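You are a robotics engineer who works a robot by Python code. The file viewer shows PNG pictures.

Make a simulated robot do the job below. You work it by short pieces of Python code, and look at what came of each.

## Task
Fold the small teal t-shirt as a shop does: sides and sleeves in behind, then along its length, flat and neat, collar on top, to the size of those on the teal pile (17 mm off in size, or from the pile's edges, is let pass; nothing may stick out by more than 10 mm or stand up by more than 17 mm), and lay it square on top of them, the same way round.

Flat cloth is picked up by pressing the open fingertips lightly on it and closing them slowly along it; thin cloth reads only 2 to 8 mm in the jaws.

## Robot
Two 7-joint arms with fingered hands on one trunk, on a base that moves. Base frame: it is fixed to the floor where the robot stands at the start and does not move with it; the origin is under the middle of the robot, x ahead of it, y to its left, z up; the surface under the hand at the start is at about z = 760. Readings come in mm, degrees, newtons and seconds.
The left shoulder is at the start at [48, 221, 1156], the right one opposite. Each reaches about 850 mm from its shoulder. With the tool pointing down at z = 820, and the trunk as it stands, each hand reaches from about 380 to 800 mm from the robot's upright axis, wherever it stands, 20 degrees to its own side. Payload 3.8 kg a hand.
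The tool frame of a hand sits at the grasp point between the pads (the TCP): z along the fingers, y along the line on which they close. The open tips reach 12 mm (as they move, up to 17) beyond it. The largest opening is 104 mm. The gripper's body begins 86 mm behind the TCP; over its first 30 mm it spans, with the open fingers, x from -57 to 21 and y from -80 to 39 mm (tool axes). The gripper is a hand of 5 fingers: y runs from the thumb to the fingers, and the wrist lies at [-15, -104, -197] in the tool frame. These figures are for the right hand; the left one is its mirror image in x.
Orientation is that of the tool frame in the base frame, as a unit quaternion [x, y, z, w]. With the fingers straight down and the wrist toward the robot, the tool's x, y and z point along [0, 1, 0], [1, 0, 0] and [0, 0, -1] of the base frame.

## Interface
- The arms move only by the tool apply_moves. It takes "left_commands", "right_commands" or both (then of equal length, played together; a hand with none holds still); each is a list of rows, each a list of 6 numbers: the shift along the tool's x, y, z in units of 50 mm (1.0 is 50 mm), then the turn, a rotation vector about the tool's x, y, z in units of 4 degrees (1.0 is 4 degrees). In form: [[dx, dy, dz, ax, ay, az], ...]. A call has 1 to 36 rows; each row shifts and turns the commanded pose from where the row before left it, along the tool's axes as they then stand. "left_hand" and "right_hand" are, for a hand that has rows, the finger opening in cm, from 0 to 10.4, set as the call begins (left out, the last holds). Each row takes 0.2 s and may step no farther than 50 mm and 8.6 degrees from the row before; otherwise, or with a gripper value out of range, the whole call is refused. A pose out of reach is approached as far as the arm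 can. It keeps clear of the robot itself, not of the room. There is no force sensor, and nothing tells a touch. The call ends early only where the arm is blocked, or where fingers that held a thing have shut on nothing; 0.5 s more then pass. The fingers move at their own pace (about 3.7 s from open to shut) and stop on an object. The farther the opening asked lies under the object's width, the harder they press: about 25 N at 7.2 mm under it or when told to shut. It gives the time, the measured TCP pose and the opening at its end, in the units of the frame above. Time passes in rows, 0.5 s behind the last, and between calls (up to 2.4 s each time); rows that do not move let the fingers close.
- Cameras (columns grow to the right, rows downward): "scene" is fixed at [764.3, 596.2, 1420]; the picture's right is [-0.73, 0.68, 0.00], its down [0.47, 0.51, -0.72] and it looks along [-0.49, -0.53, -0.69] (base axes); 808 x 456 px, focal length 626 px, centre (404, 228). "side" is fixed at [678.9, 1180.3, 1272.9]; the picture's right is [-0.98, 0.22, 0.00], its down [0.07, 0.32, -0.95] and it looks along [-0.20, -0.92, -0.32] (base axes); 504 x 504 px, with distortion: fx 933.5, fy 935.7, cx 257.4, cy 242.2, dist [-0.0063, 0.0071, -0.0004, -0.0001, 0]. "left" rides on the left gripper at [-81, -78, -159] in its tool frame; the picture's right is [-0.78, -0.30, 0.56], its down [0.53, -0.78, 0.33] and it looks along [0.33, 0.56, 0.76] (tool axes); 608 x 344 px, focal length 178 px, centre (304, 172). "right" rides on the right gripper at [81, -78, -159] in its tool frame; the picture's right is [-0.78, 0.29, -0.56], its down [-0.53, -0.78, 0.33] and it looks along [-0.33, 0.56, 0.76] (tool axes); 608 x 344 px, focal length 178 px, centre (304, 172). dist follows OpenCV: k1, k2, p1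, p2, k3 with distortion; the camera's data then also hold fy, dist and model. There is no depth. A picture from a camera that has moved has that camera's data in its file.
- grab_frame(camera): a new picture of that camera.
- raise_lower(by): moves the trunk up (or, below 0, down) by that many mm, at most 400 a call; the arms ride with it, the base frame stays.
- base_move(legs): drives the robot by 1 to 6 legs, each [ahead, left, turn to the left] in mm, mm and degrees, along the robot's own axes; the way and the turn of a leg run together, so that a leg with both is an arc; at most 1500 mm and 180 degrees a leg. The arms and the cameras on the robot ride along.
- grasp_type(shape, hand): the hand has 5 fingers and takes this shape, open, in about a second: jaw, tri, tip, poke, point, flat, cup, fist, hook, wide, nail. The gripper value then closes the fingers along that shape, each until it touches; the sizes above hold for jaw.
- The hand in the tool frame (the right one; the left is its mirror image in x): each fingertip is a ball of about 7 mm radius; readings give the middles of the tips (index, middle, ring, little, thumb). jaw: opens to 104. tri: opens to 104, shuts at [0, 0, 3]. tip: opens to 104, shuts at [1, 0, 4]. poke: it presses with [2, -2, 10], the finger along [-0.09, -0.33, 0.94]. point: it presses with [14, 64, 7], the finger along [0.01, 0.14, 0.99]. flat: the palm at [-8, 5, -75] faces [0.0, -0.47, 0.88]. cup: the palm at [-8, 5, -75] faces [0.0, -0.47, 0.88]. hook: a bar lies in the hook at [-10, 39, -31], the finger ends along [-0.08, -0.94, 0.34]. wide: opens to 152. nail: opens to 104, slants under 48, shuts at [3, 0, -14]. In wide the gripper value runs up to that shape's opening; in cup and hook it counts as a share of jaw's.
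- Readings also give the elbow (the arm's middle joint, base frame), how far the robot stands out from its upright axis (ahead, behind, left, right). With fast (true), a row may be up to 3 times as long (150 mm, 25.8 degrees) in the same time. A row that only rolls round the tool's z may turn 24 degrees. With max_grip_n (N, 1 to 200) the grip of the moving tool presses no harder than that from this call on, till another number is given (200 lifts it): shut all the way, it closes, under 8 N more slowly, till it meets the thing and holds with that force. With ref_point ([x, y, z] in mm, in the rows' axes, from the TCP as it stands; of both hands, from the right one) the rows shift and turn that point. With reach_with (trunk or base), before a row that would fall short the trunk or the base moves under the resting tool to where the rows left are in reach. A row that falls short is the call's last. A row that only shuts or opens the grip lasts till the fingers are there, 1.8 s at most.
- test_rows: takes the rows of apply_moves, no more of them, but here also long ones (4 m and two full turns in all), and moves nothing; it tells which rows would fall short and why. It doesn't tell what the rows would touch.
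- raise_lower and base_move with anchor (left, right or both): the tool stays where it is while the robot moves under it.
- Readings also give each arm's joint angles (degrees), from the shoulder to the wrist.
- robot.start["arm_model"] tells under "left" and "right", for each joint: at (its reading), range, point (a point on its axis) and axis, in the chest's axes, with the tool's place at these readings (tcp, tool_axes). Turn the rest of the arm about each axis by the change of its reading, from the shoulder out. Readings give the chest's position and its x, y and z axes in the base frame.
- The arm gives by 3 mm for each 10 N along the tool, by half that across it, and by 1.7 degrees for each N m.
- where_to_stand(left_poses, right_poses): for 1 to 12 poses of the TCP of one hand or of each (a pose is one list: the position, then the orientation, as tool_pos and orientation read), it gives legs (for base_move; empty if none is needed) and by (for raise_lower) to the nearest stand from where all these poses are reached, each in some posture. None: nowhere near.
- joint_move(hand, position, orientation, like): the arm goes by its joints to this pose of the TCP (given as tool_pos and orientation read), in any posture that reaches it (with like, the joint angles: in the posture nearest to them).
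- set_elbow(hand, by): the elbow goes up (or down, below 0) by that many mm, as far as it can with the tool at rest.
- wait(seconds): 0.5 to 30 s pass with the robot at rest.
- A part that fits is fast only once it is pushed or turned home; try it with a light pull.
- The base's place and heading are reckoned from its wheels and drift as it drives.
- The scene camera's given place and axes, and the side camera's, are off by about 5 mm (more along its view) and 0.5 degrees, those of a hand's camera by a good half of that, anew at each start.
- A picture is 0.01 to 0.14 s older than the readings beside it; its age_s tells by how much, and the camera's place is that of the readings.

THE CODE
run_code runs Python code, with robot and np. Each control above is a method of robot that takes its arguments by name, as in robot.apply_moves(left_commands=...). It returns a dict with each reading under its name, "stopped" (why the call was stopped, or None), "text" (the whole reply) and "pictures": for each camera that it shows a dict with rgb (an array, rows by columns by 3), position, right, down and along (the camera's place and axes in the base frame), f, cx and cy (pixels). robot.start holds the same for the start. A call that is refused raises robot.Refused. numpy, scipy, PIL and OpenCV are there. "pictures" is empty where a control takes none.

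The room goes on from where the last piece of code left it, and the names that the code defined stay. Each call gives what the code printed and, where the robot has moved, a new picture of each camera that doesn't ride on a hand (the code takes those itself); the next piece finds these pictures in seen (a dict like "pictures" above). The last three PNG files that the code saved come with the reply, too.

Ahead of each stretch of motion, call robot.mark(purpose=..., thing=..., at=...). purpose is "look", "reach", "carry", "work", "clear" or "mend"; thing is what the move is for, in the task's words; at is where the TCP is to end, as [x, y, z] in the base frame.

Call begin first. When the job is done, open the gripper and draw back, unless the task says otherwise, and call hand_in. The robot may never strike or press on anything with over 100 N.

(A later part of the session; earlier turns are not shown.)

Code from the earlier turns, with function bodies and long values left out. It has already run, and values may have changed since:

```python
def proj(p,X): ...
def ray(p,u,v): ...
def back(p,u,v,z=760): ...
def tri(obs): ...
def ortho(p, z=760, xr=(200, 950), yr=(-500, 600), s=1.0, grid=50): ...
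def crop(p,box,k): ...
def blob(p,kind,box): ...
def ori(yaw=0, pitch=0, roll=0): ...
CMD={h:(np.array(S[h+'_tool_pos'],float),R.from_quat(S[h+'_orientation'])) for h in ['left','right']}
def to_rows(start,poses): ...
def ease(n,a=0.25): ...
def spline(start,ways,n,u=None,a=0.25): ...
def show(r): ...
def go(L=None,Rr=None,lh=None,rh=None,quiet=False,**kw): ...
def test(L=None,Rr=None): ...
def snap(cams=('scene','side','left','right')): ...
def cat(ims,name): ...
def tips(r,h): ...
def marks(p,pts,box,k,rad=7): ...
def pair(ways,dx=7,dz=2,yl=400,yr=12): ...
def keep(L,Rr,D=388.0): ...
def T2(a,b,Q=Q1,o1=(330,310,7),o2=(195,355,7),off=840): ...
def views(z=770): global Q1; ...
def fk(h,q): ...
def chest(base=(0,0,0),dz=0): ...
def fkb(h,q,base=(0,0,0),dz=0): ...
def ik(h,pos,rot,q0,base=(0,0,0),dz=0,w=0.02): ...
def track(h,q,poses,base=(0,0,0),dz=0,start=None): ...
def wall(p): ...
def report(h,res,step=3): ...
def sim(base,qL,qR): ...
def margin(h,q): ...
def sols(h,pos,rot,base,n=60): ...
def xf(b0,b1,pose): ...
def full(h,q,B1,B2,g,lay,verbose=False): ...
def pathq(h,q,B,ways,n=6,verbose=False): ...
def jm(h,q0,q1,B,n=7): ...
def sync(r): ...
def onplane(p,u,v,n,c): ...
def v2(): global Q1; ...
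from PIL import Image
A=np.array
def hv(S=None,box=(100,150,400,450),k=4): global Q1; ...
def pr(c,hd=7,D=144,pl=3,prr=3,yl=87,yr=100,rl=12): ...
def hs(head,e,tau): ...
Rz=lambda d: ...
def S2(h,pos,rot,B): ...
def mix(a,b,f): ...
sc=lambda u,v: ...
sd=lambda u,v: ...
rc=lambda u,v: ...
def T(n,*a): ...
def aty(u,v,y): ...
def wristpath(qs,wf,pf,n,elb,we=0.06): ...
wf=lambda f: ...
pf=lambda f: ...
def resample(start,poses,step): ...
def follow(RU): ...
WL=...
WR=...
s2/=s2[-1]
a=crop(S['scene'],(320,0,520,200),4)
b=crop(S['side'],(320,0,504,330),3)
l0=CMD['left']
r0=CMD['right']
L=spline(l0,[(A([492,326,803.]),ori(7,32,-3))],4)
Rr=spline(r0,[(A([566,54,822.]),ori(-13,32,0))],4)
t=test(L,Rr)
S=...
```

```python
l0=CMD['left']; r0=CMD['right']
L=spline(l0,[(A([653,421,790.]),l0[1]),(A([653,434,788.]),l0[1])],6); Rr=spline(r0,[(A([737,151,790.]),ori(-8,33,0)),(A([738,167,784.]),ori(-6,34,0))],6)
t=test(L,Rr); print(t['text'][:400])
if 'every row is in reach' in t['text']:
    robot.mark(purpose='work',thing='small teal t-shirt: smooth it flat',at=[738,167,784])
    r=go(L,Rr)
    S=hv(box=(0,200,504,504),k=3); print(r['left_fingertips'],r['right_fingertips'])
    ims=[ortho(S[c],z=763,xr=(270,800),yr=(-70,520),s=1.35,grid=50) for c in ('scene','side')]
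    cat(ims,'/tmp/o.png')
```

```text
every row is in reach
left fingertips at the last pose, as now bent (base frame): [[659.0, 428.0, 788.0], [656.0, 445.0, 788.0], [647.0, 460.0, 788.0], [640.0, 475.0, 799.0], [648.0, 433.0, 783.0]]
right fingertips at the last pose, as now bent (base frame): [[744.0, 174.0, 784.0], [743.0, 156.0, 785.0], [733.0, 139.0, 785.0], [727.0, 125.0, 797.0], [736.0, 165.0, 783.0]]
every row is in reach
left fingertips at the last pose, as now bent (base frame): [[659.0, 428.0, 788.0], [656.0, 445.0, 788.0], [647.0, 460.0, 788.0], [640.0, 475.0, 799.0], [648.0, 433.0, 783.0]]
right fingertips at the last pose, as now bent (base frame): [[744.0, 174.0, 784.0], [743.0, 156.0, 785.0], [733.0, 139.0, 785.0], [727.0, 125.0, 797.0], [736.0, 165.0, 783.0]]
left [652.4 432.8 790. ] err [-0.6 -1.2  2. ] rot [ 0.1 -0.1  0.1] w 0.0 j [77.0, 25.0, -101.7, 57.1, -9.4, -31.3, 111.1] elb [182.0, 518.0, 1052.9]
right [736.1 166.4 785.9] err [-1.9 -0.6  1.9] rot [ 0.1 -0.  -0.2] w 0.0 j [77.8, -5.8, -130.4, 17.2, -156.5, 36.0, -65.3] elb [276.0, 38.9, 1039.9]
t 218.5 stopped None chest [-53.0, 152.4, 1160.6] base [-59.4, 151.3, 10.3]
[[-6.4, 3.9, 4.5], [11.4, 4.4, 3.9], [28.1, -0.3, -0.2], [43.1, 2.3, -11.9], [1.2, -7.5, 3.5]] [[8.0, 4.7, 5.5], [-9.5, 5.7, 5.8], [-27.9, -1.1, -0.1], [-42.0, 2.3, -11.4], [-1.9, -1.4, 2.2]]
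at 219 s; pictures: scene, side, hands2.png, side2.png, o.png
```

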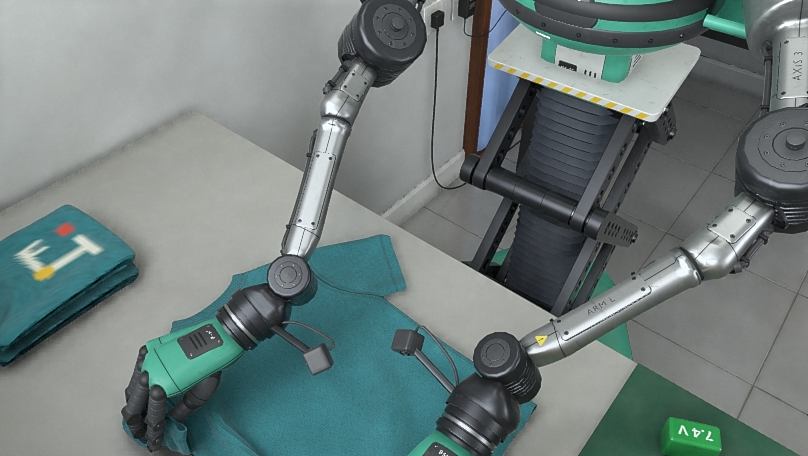

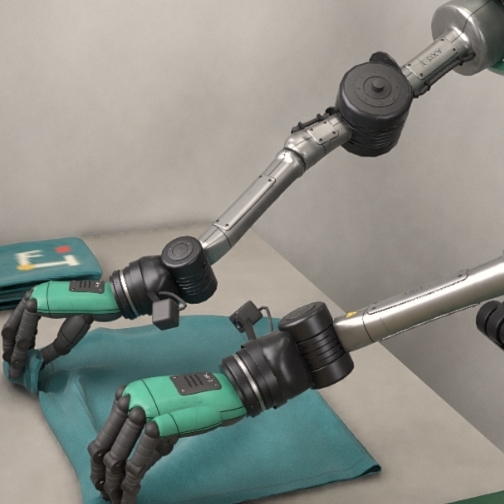

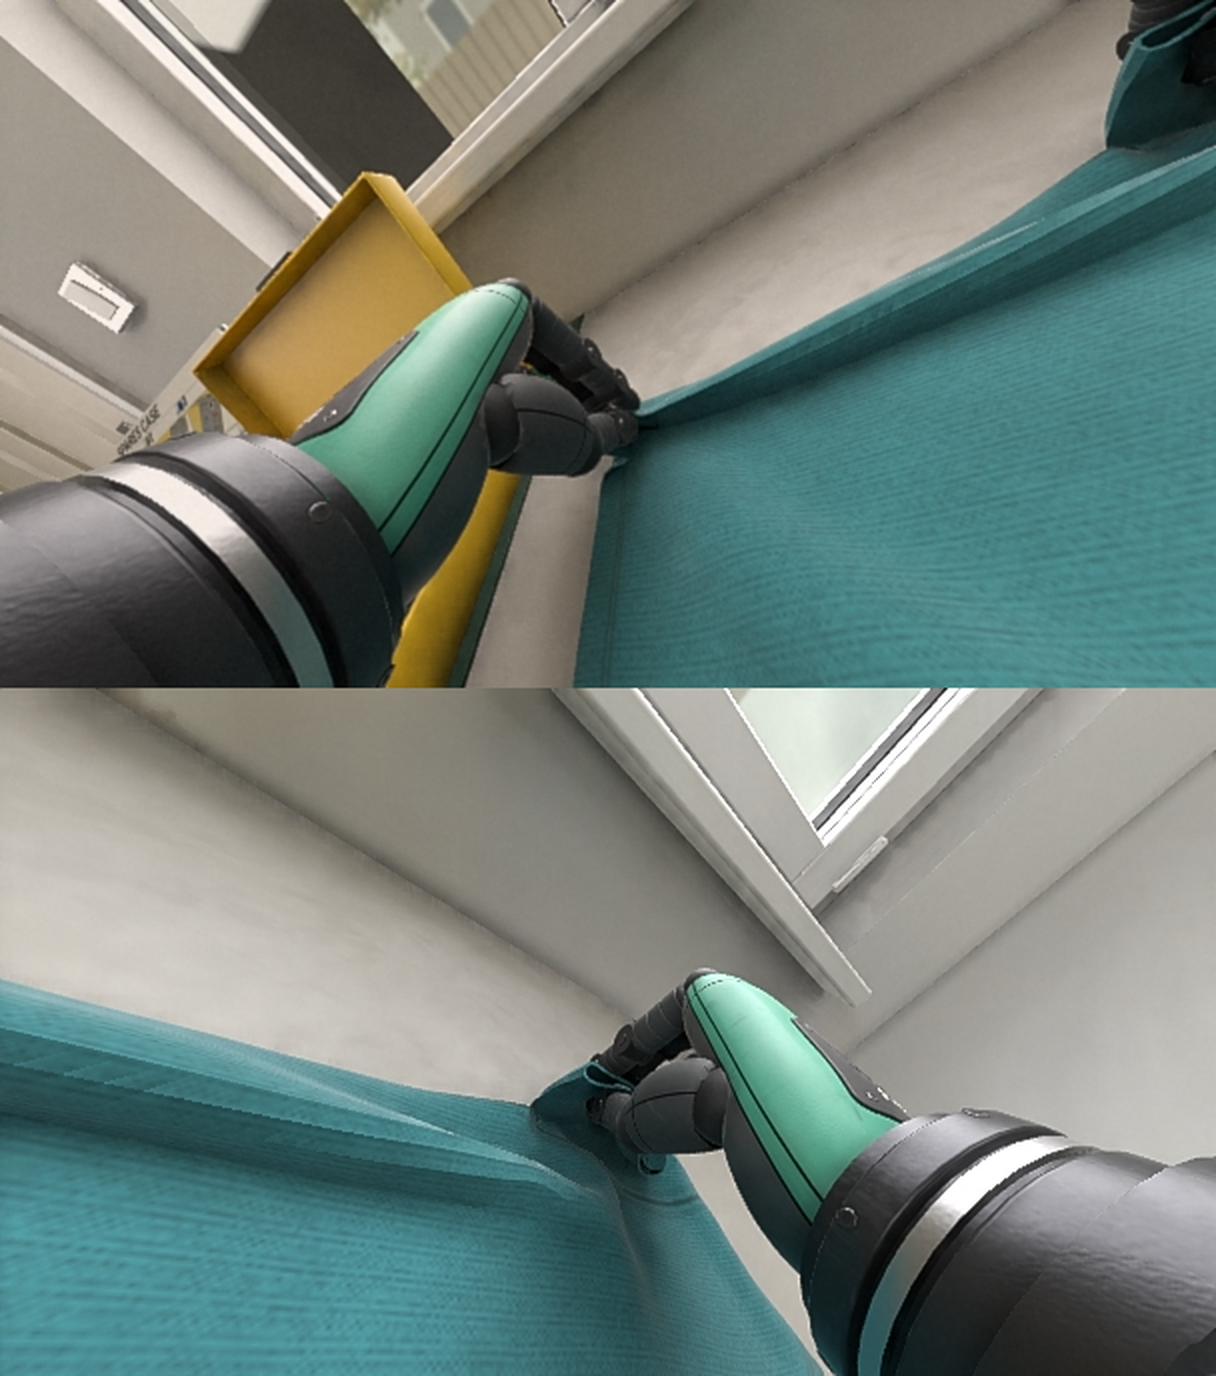

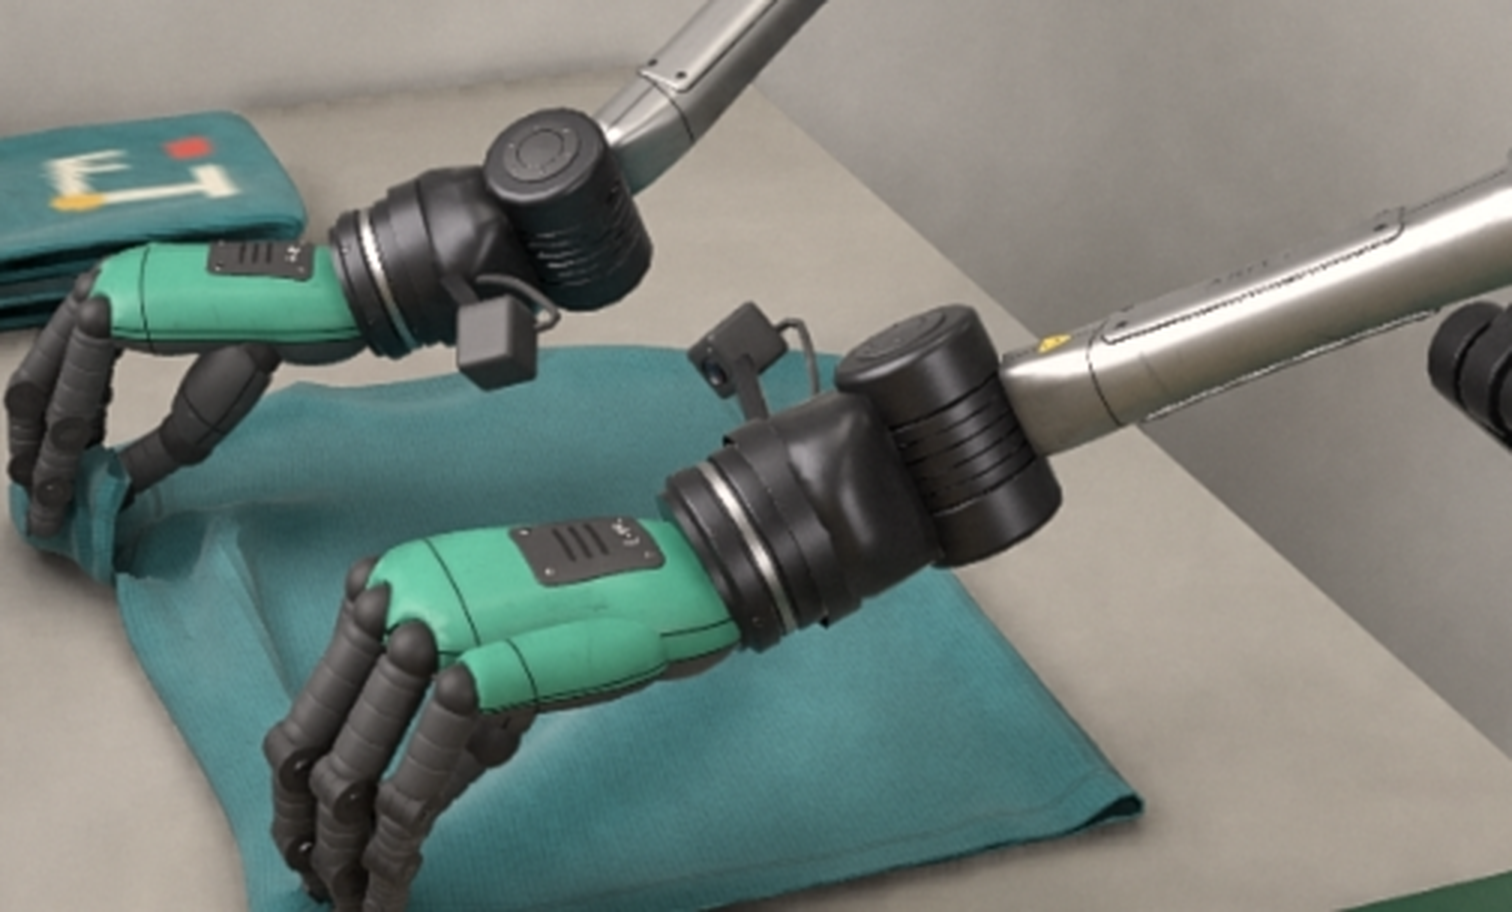

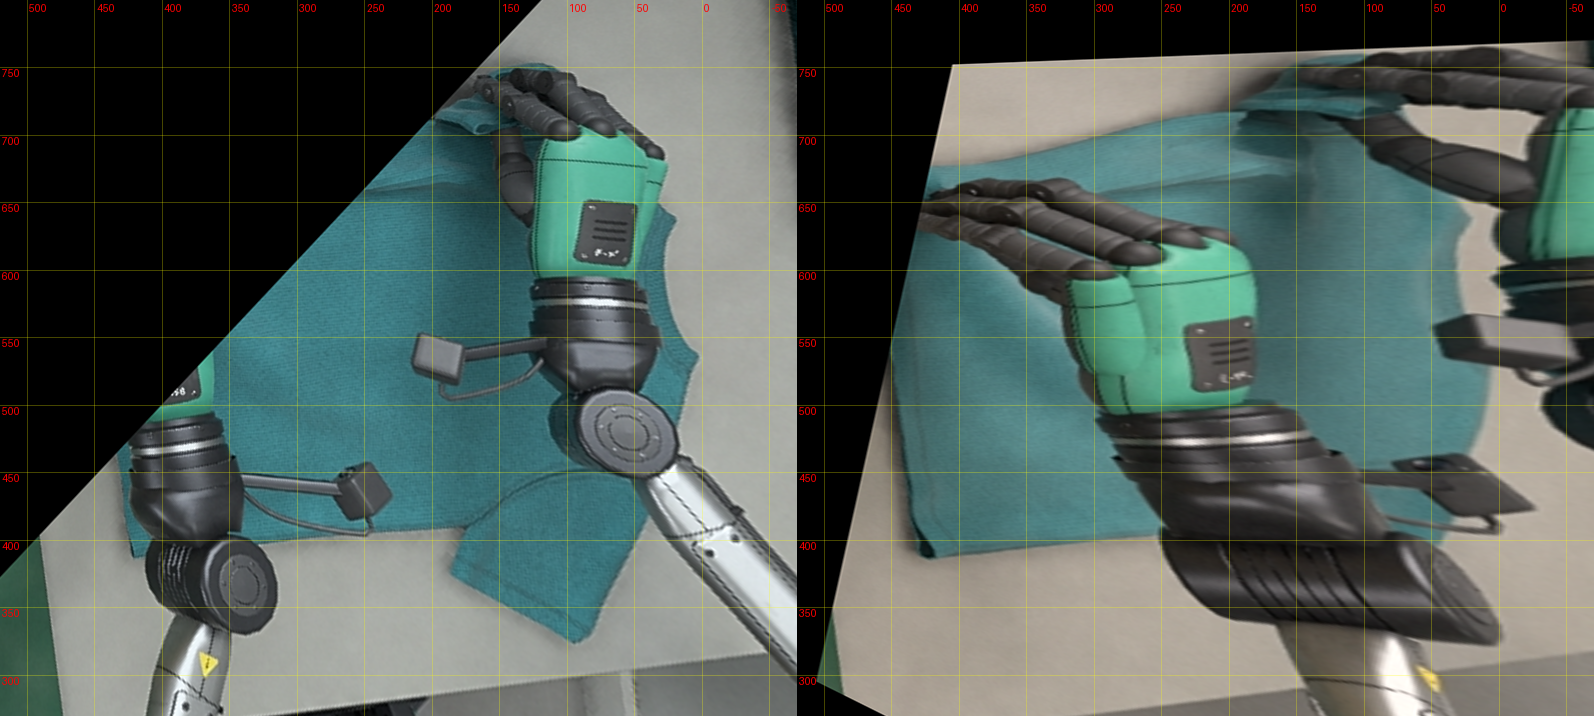

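```python
LAY4=S
tp=np.vstack([tips(r,'right'),tips(r,'left')])
a=marks(S['scene'],tp[:5],(110,360,220,456),7); b=marks(S['side'],tp[:5],(0,300,90,400),7); c=marks(S['side'],tp[5:],(70,420,170,504),7)
cat([a,b,c],'/tmp/a.png')
```

```text
at 219 s; pictures: none, as the robot has not moved
```

View /tmp/a.png

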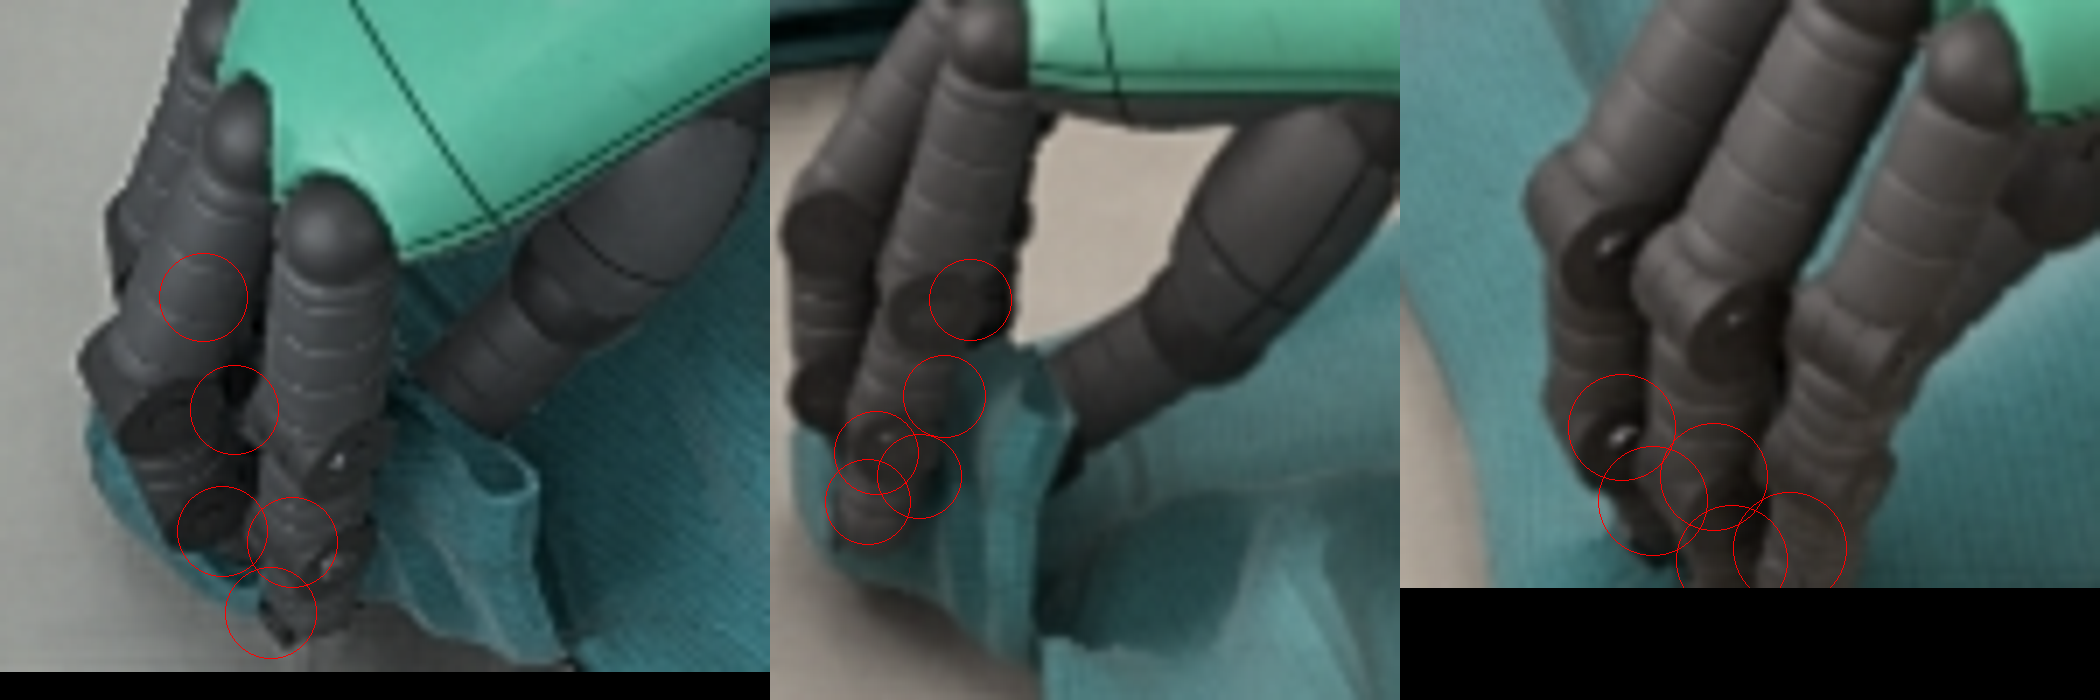

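```python
ea=A([0.9966,0.0825,0]); aa=A([-0.0825,0.9966,0]); C0s=A([552,440,759.])
def su(u,t,h): return C0s+ea*u-aa*t+A([0,0,h])
def inv_su(p): d=A(p)-C0s; return (round(d@ea,1),round(-d@aa,1),round(d[2],1))
l0=CMD['left']; r0=CMD['right']; print(inv_su(l0[0]),inv_su(r0[0]))
WR=[(su(88+d,t,h),ori(y,p,0)) for d,t,h,y,p in [(70,290,60,-8,32),(40,293,97,-10,28),(-5,295,112,-13,22),(-50,295,96,-16,15),(-84,295,60,-19,9),(-102,295,30,-20,6)]]
WL=[(su(88+d,t,h),ori(y,p,-2)) for d,t,h,y,p in [(13,15,38,9,30),(9,16,47,8,26),(0,18,52,7,20),(-12,20,49,6,13),(-24,21,39,5,6),(-32,22,28,5,2)]]
print([round(np.linalg.norm(a[0]-b[0])) for a,b in zip(WL,WR)])
s2=np.r_[0,np.cumsum([np.linalg.norm(b[0]-a[0]) for a,b in zip([r0]+WR,WR)])]; s2/=s2[-1]
L=spline(l0,WL,18,u=list(s2)); Rr=spline(r0,WR,18,u=list(s2))
t=test(L,Rr); print(t['text'][:400])
if 'every row is in reach' in t['text']:
    robot.mark(purpose='work',thing='small teal t-shirt: fold the far side and sleeve in behind',at=list(Rr[-1][0].round()))
    r=go(L,Rr)
    S=hv(box=(0,200,504,504),k=3); print(r['left_fingertips'],r['right_fingertips'])
    ims=[ortho(S[c],z=766,xr=(270,800),yr=(-70,520),s=1.35,grid=50) for c in ('scene','side')]
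    cat(ims,'/tmp/o.png')
```

```text
(np.float64(100.2), np.float64(14.3), np.float64(29.0)) (np.float64(162.8), np.float64(287.4), np.float64(25.0))
[282, 283, 283, 282, 281, 282]
every row is in reach
left fingertips at the last pose, as now bent (base frame): [[613.0, 416.0, 784.0], [612.0, 433.0, 785.0], [606.0, 449.0, 788.0], [606.0, 465.0, 799.0], [602.0, 422.0, 785.0]]
right fingertips at the last pose, as now bent (base frame): [[569.0, 150.0, 786.0], [564.0, 133.0, 786.0], [550.0, 119.0, 790.0], [547.0, 105.0, 802.0], [559.0, 143.0, 788.0]]
every row is in reach
left fingertips at the last pose, as now bent (base frame): [[613.0, 416.0, 784.0], [612.0, 433.0, 785.0], [606.0, 449.0, 788.0], [606.0, 465.0, 799.0], [602.0, 422.0, 785.0]]
right fingertips at the last pose, as now bent (base frame): [[569.0, 150.0, 786.0], [564.0, 133.0, 786.0], [550.0, 119.0, 790.0], [547.0, 105.0, 802.0], [559.0, 143.0, 788.0]]
left [608.7 421.3 789. ] err [-0.9 -1.4  2. ] rot [ 0.3 -0.2  0. ] w 0.0 j [94.3, 21.3, -120.3, 54.9, 76.5, -29.2, 48.0] elb [208.0, 506.9, 1124.1]
right [560.6 143.9 790.5] err [-1.8 -0.9  1.5] rot [-0.  -0.2  0. ] w 0.0 j [94.6, 22.2, -116.3, 82.5, -135.5, 70.9, -69.7] elb [315.1, -93.2, 1127.2]
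t 222.6 stopped None chest [-52.9, 152.4, 1160.1] base [-59.4, 151.3, 10.3]
[[-6.4, 3.9, 4.5], [11.4, 4.4, 3.9], [28.1, -0.3, -0.2], [43.1, 2.3, -11.9], [1.2, -7.5, 3.5]] [[8.0, 4.7, 5.5], [-9.5, 5.7, 5.8], [-27.9, -1.1, -0.1], [-42.0, 2.3, -11.4], [-1.9, -1.4, 2.2]]
at 223 s; pictures: scene, side, hands2.png, side2.png, o.png
```

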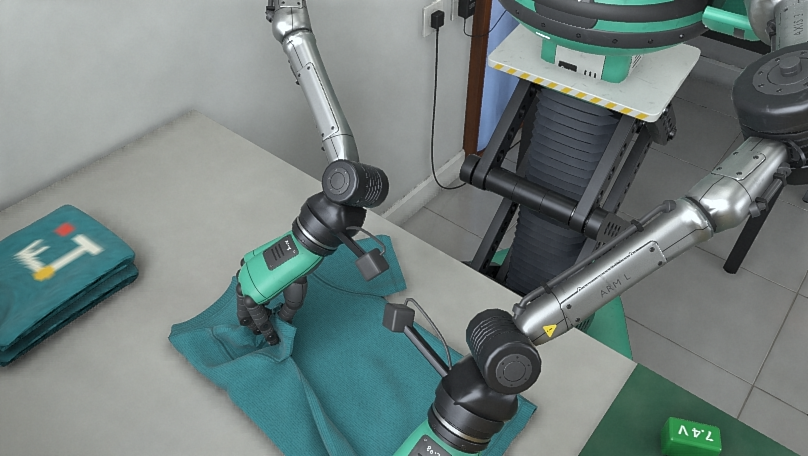

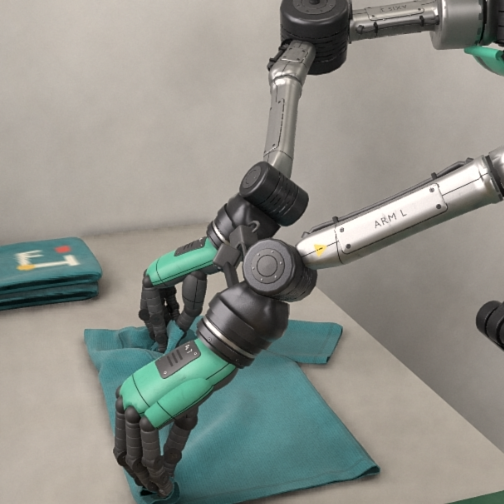

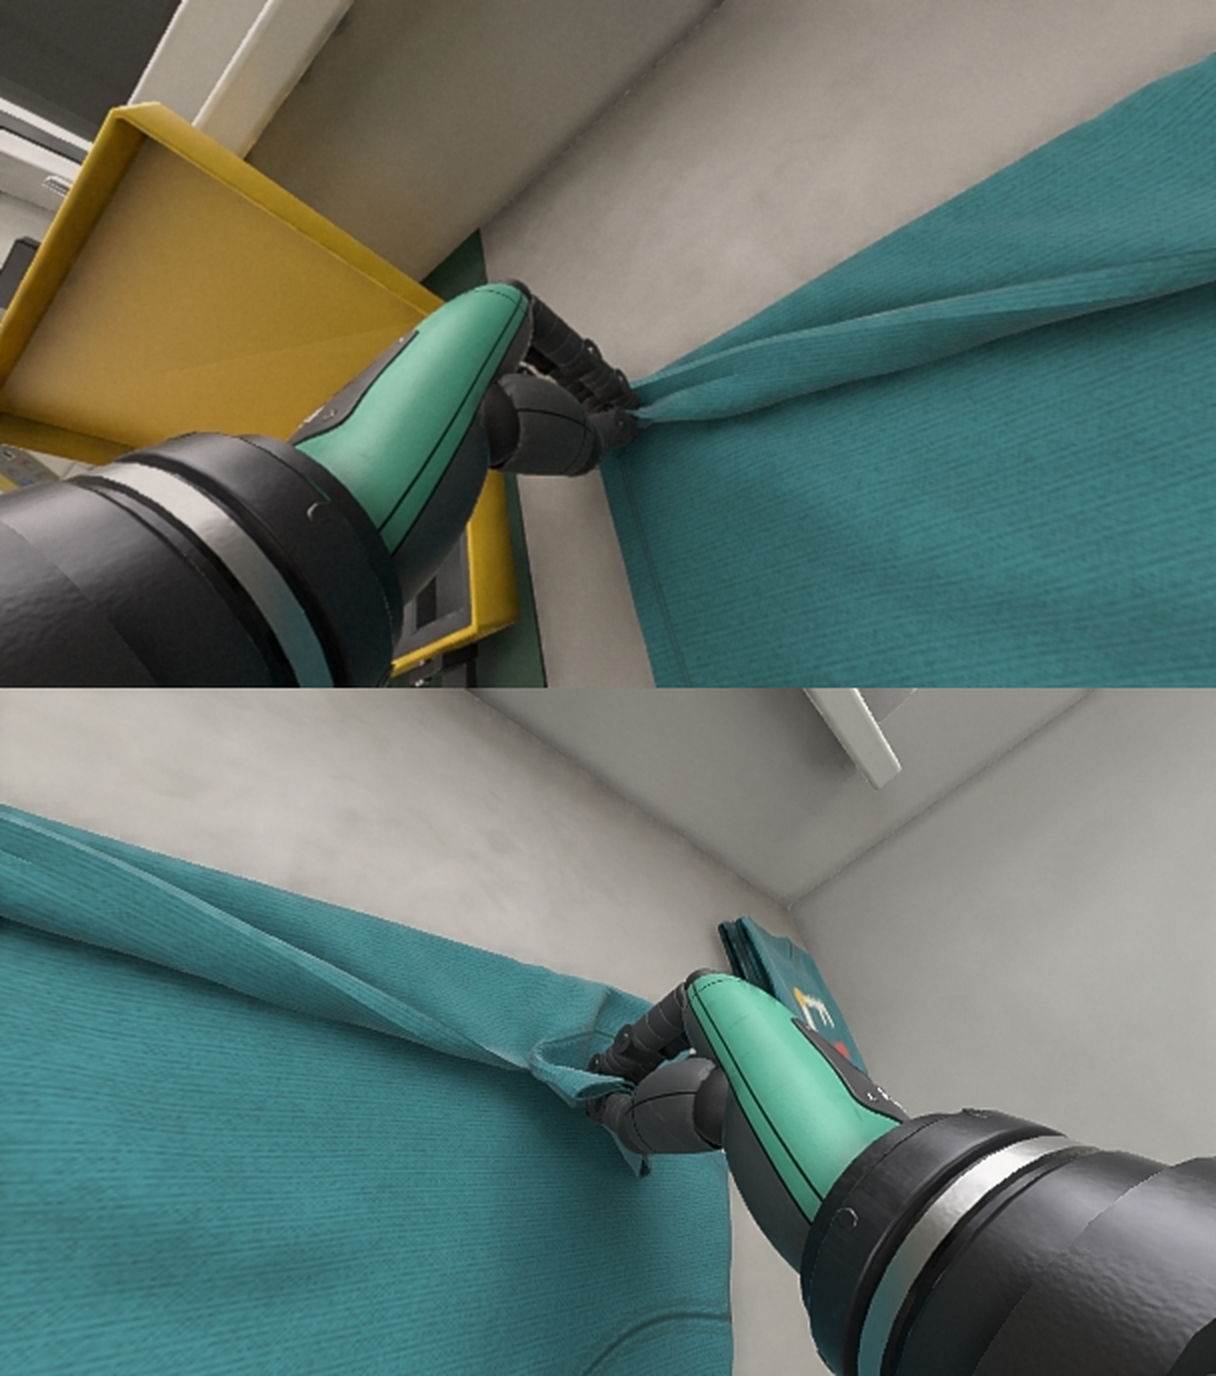

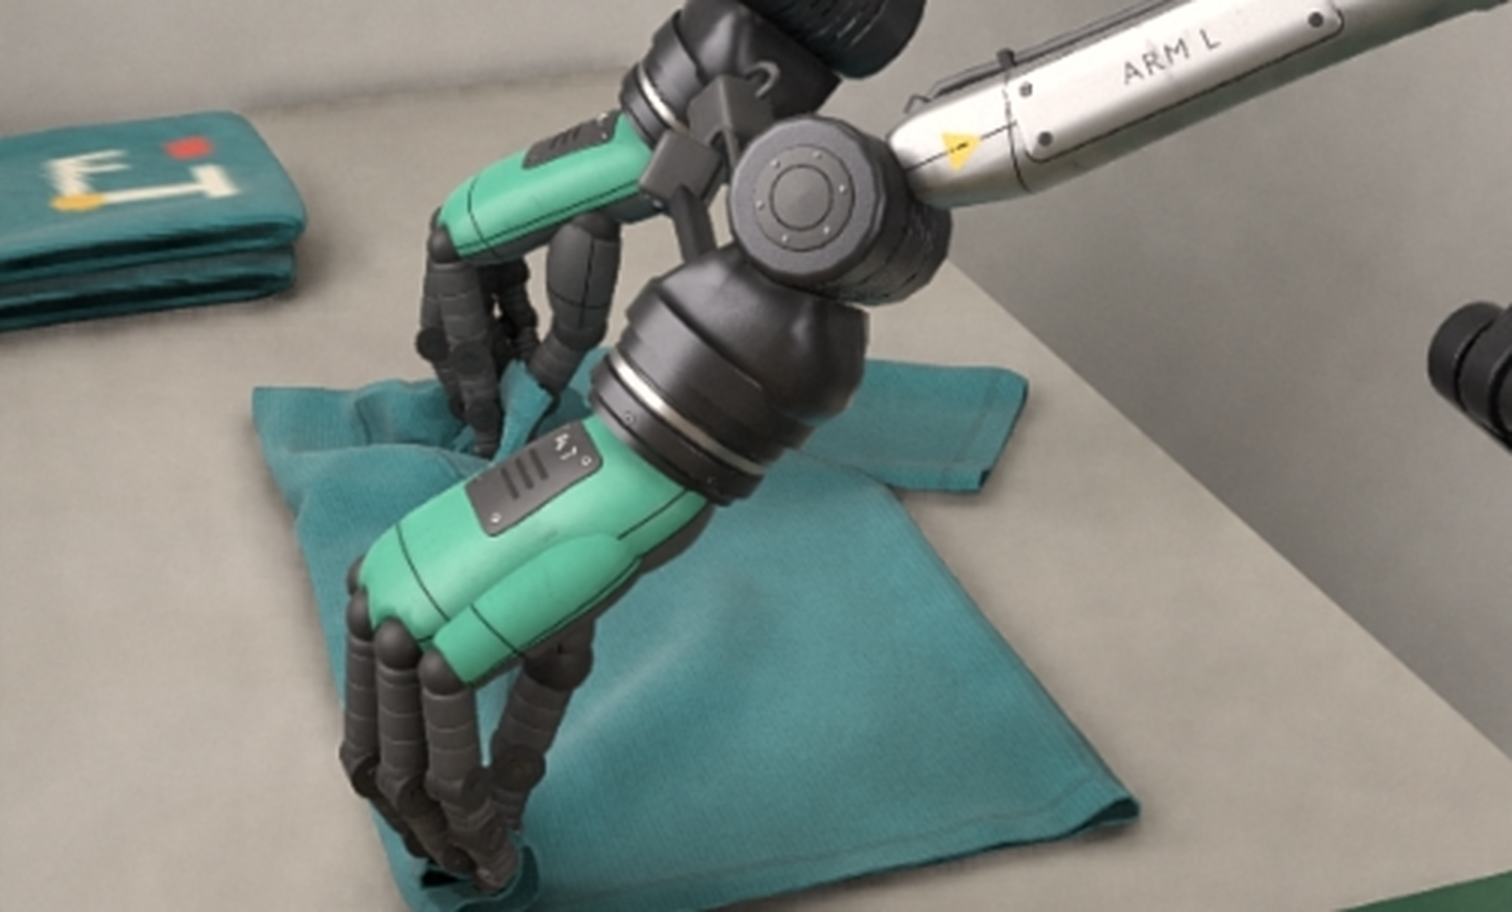

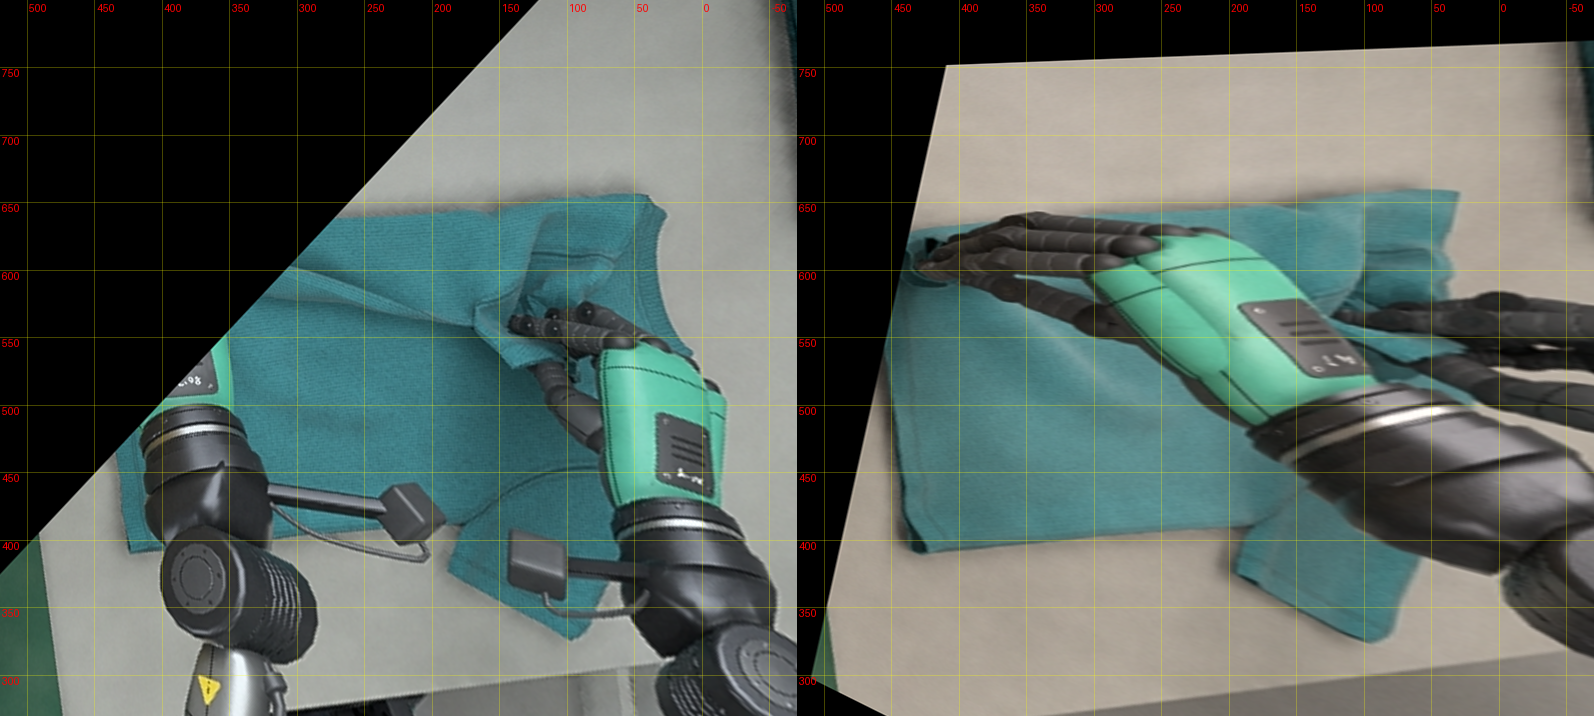

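```python
l0=CMD['left']; r0=CMD['right']
WR=[(su(u,t,h),ori(y,p,0)) for u,t,h,y,p in [(20,294,72,-18,12),(70,293,86,-15,18),(108,292,66,-13,24)]]
WL=[(su(u,t,h),ori(y,p,-2)) for u,t,h,y,p in [(70,20,38,6,12),(88,18,40,7,23),(102,17,32,8,32)]]
WR2=[(su(u,t,h),ori(y,p,0)) for u,t,h,y,p in [(72,293,84,-15,21),(35,294,74,-18,16),(8,295,38,-20,12)]]
WL2=[(su(u,t,h),ori(y,p,-2)) for u,t,h,y,p in [(94,18,34,7,32),(85,19,34,6,32),(76,20,32,5,32)]]
L=spline(l0,WL,9); Rr=spline(r0,WR,9)
L+=spline(L[-1],WL2,9); Rr+=spline(Rr[-1],WR2,9)
print([round(np.linalg.norm(a[0]-b[0])) for a,b in zip(L,Rr)])
t=test(L,Rr); print(t['text'][:60])
import cv2
def orth_s(p,h=7,ur=(-280,160),tr=(-40,480),s=1.6,grid=20,lines=(-88,0,88)):
    us=np.arange(ur[1],ur[0],-1/s); ts=np.arange(tr[0],tr[1],1/s)
    U,Tt=np.meshgrid(us,ts,indexing='ij')
    Pw=C0s+U[...,None]*ea-Tt[...,None]*aa+A([0,0,h])
    dd=Pw-A(p['position']); zc=dd@A(p['along']); 
    mx=(p['cx']+p['f']*(dd@A(p['right']))/zc).astype('f4'); my=(p['cy']+p.get('fy',p['f'])*(dd@A(p['down']))/zc).astype('f4'); mx[zc<10]=-10
    im=Image.fromarray(cv2.remap(p['rgb'],mx-0.5,my-0.5,cv2.INTER_CUBIC)); 
    from PIL import ImageDraw
    D_=ImageDraw.Draw(im,'RGBA')
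    for u in np.arange(np.ceil(ur[0]/grid)*grid,ur[1],grid):
        y=(ur[1]-u)*s; D_.line([0,y,im.size[0],y],fill=(255,255,0,45)); D_.text((2,y),str(int(u)),fill=(255,0,0,255))
    for t_ in np.arange(np.ceil(tr[0]/grid)*grid,tr[1],grid):
        x=(t_-tr[0])*s; D_.line([x,0,x,im.size[1]],fill=(255,255,0,45))
        if t_%(2*grid)==0: D_.text((x,2),str(int(t_)),fill=(255,0,0,255))
    for u in lines:
        y=(ur[1]-u)*s; D_.line([0,y,im.size[0],y],fill=(255,0,0,130))
    return im
def vcat(ims,name):
    W_=max(i.size[0] for i in ims); o=Image.new('RGB',(W_,sum(i.size[1] for i in ims))); y=0
    for i in ims: o.paste(i,(0,y)); y+=i.size[1]
    o.save(name)
if 'every row is in reach' in t['text']:
    robot.mark(purpose='mend',thing='small teal t-shirt: set the far side fold further out',at=list(Rr[-1][0].round()))
    r=go(L,Rr)
    S=hv(box=(0,200,504,504),k=3); print(r['left_fingertips'],r['right_fingertips'])
    vcat([orth_s(S[c],ur=(-60,130),s=2.4) for c in ('scene','side','right')],'/tmp/o.png')
```

```text
[282, 281, 281, 281, 280, 279, 279, 278, 277, 278, 279, 280, 281, 282, 283, 283, 283, 283]
every row is in reach
left fingertips at the last pose, as now bent (base frame): [[635.0, 419.0, 791.0], [633.0, 436.0, 791.0], [626.0, 453.0, 792.0], [620.0, 468.0, 802.0], [624.0, 425.0, 786.0]]
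right fingertips at the last pose, as now bent (base frame): [[591.0, 152.0, 794.0], [586.0, 135.0, 795.0], [572.0, 121.0, 798.0], [568.0, 108.0, 810.0], [581.0, 145.0, 796.0]]
every row is in reach
left fingertips at the last pose, as n
left [628.8 424.9 793. ] err [-0.6 -1.4  2. ] rot [ 0.  -0.1  0.1] w 0.0 j [76.7, 31.0, -100.8, 66.8, -12.1, -31.4, 109.1] elb [166.0, 544.1, 1055.1]
right [582.6 146.5 798.7] err [-1.7 -0.2  1.7] rot [-0.2 -0.3 -0. ] w 0.0 j [94.2, 19.6, -117.2, 79.3, -140.6, 72.0, -67.6] elb [315.8, -79.9, 1125.0]
t 226.7 stopped None chest [-52.9, 152.4, 1160.1] base [-59.4, 151.3, 10.3]
[[-6.4, 3.9, 4.5], [11.4, 4.4, 3.9], [28.1, -0.3, -0.2], [43.1, 2.3, -11.9], [1.2, -7.5, 3.5]] [[8.0, 4.7, 5.5], [-9.5, 5.7, 5.8], [-27.9, -1.1, -0.1], [-42.0, 2.3, -11.4], [-1.9, -1.4, 2.2]]
at 227 s; pictures: scene, side, hands2.png, side2.png, o.png
```

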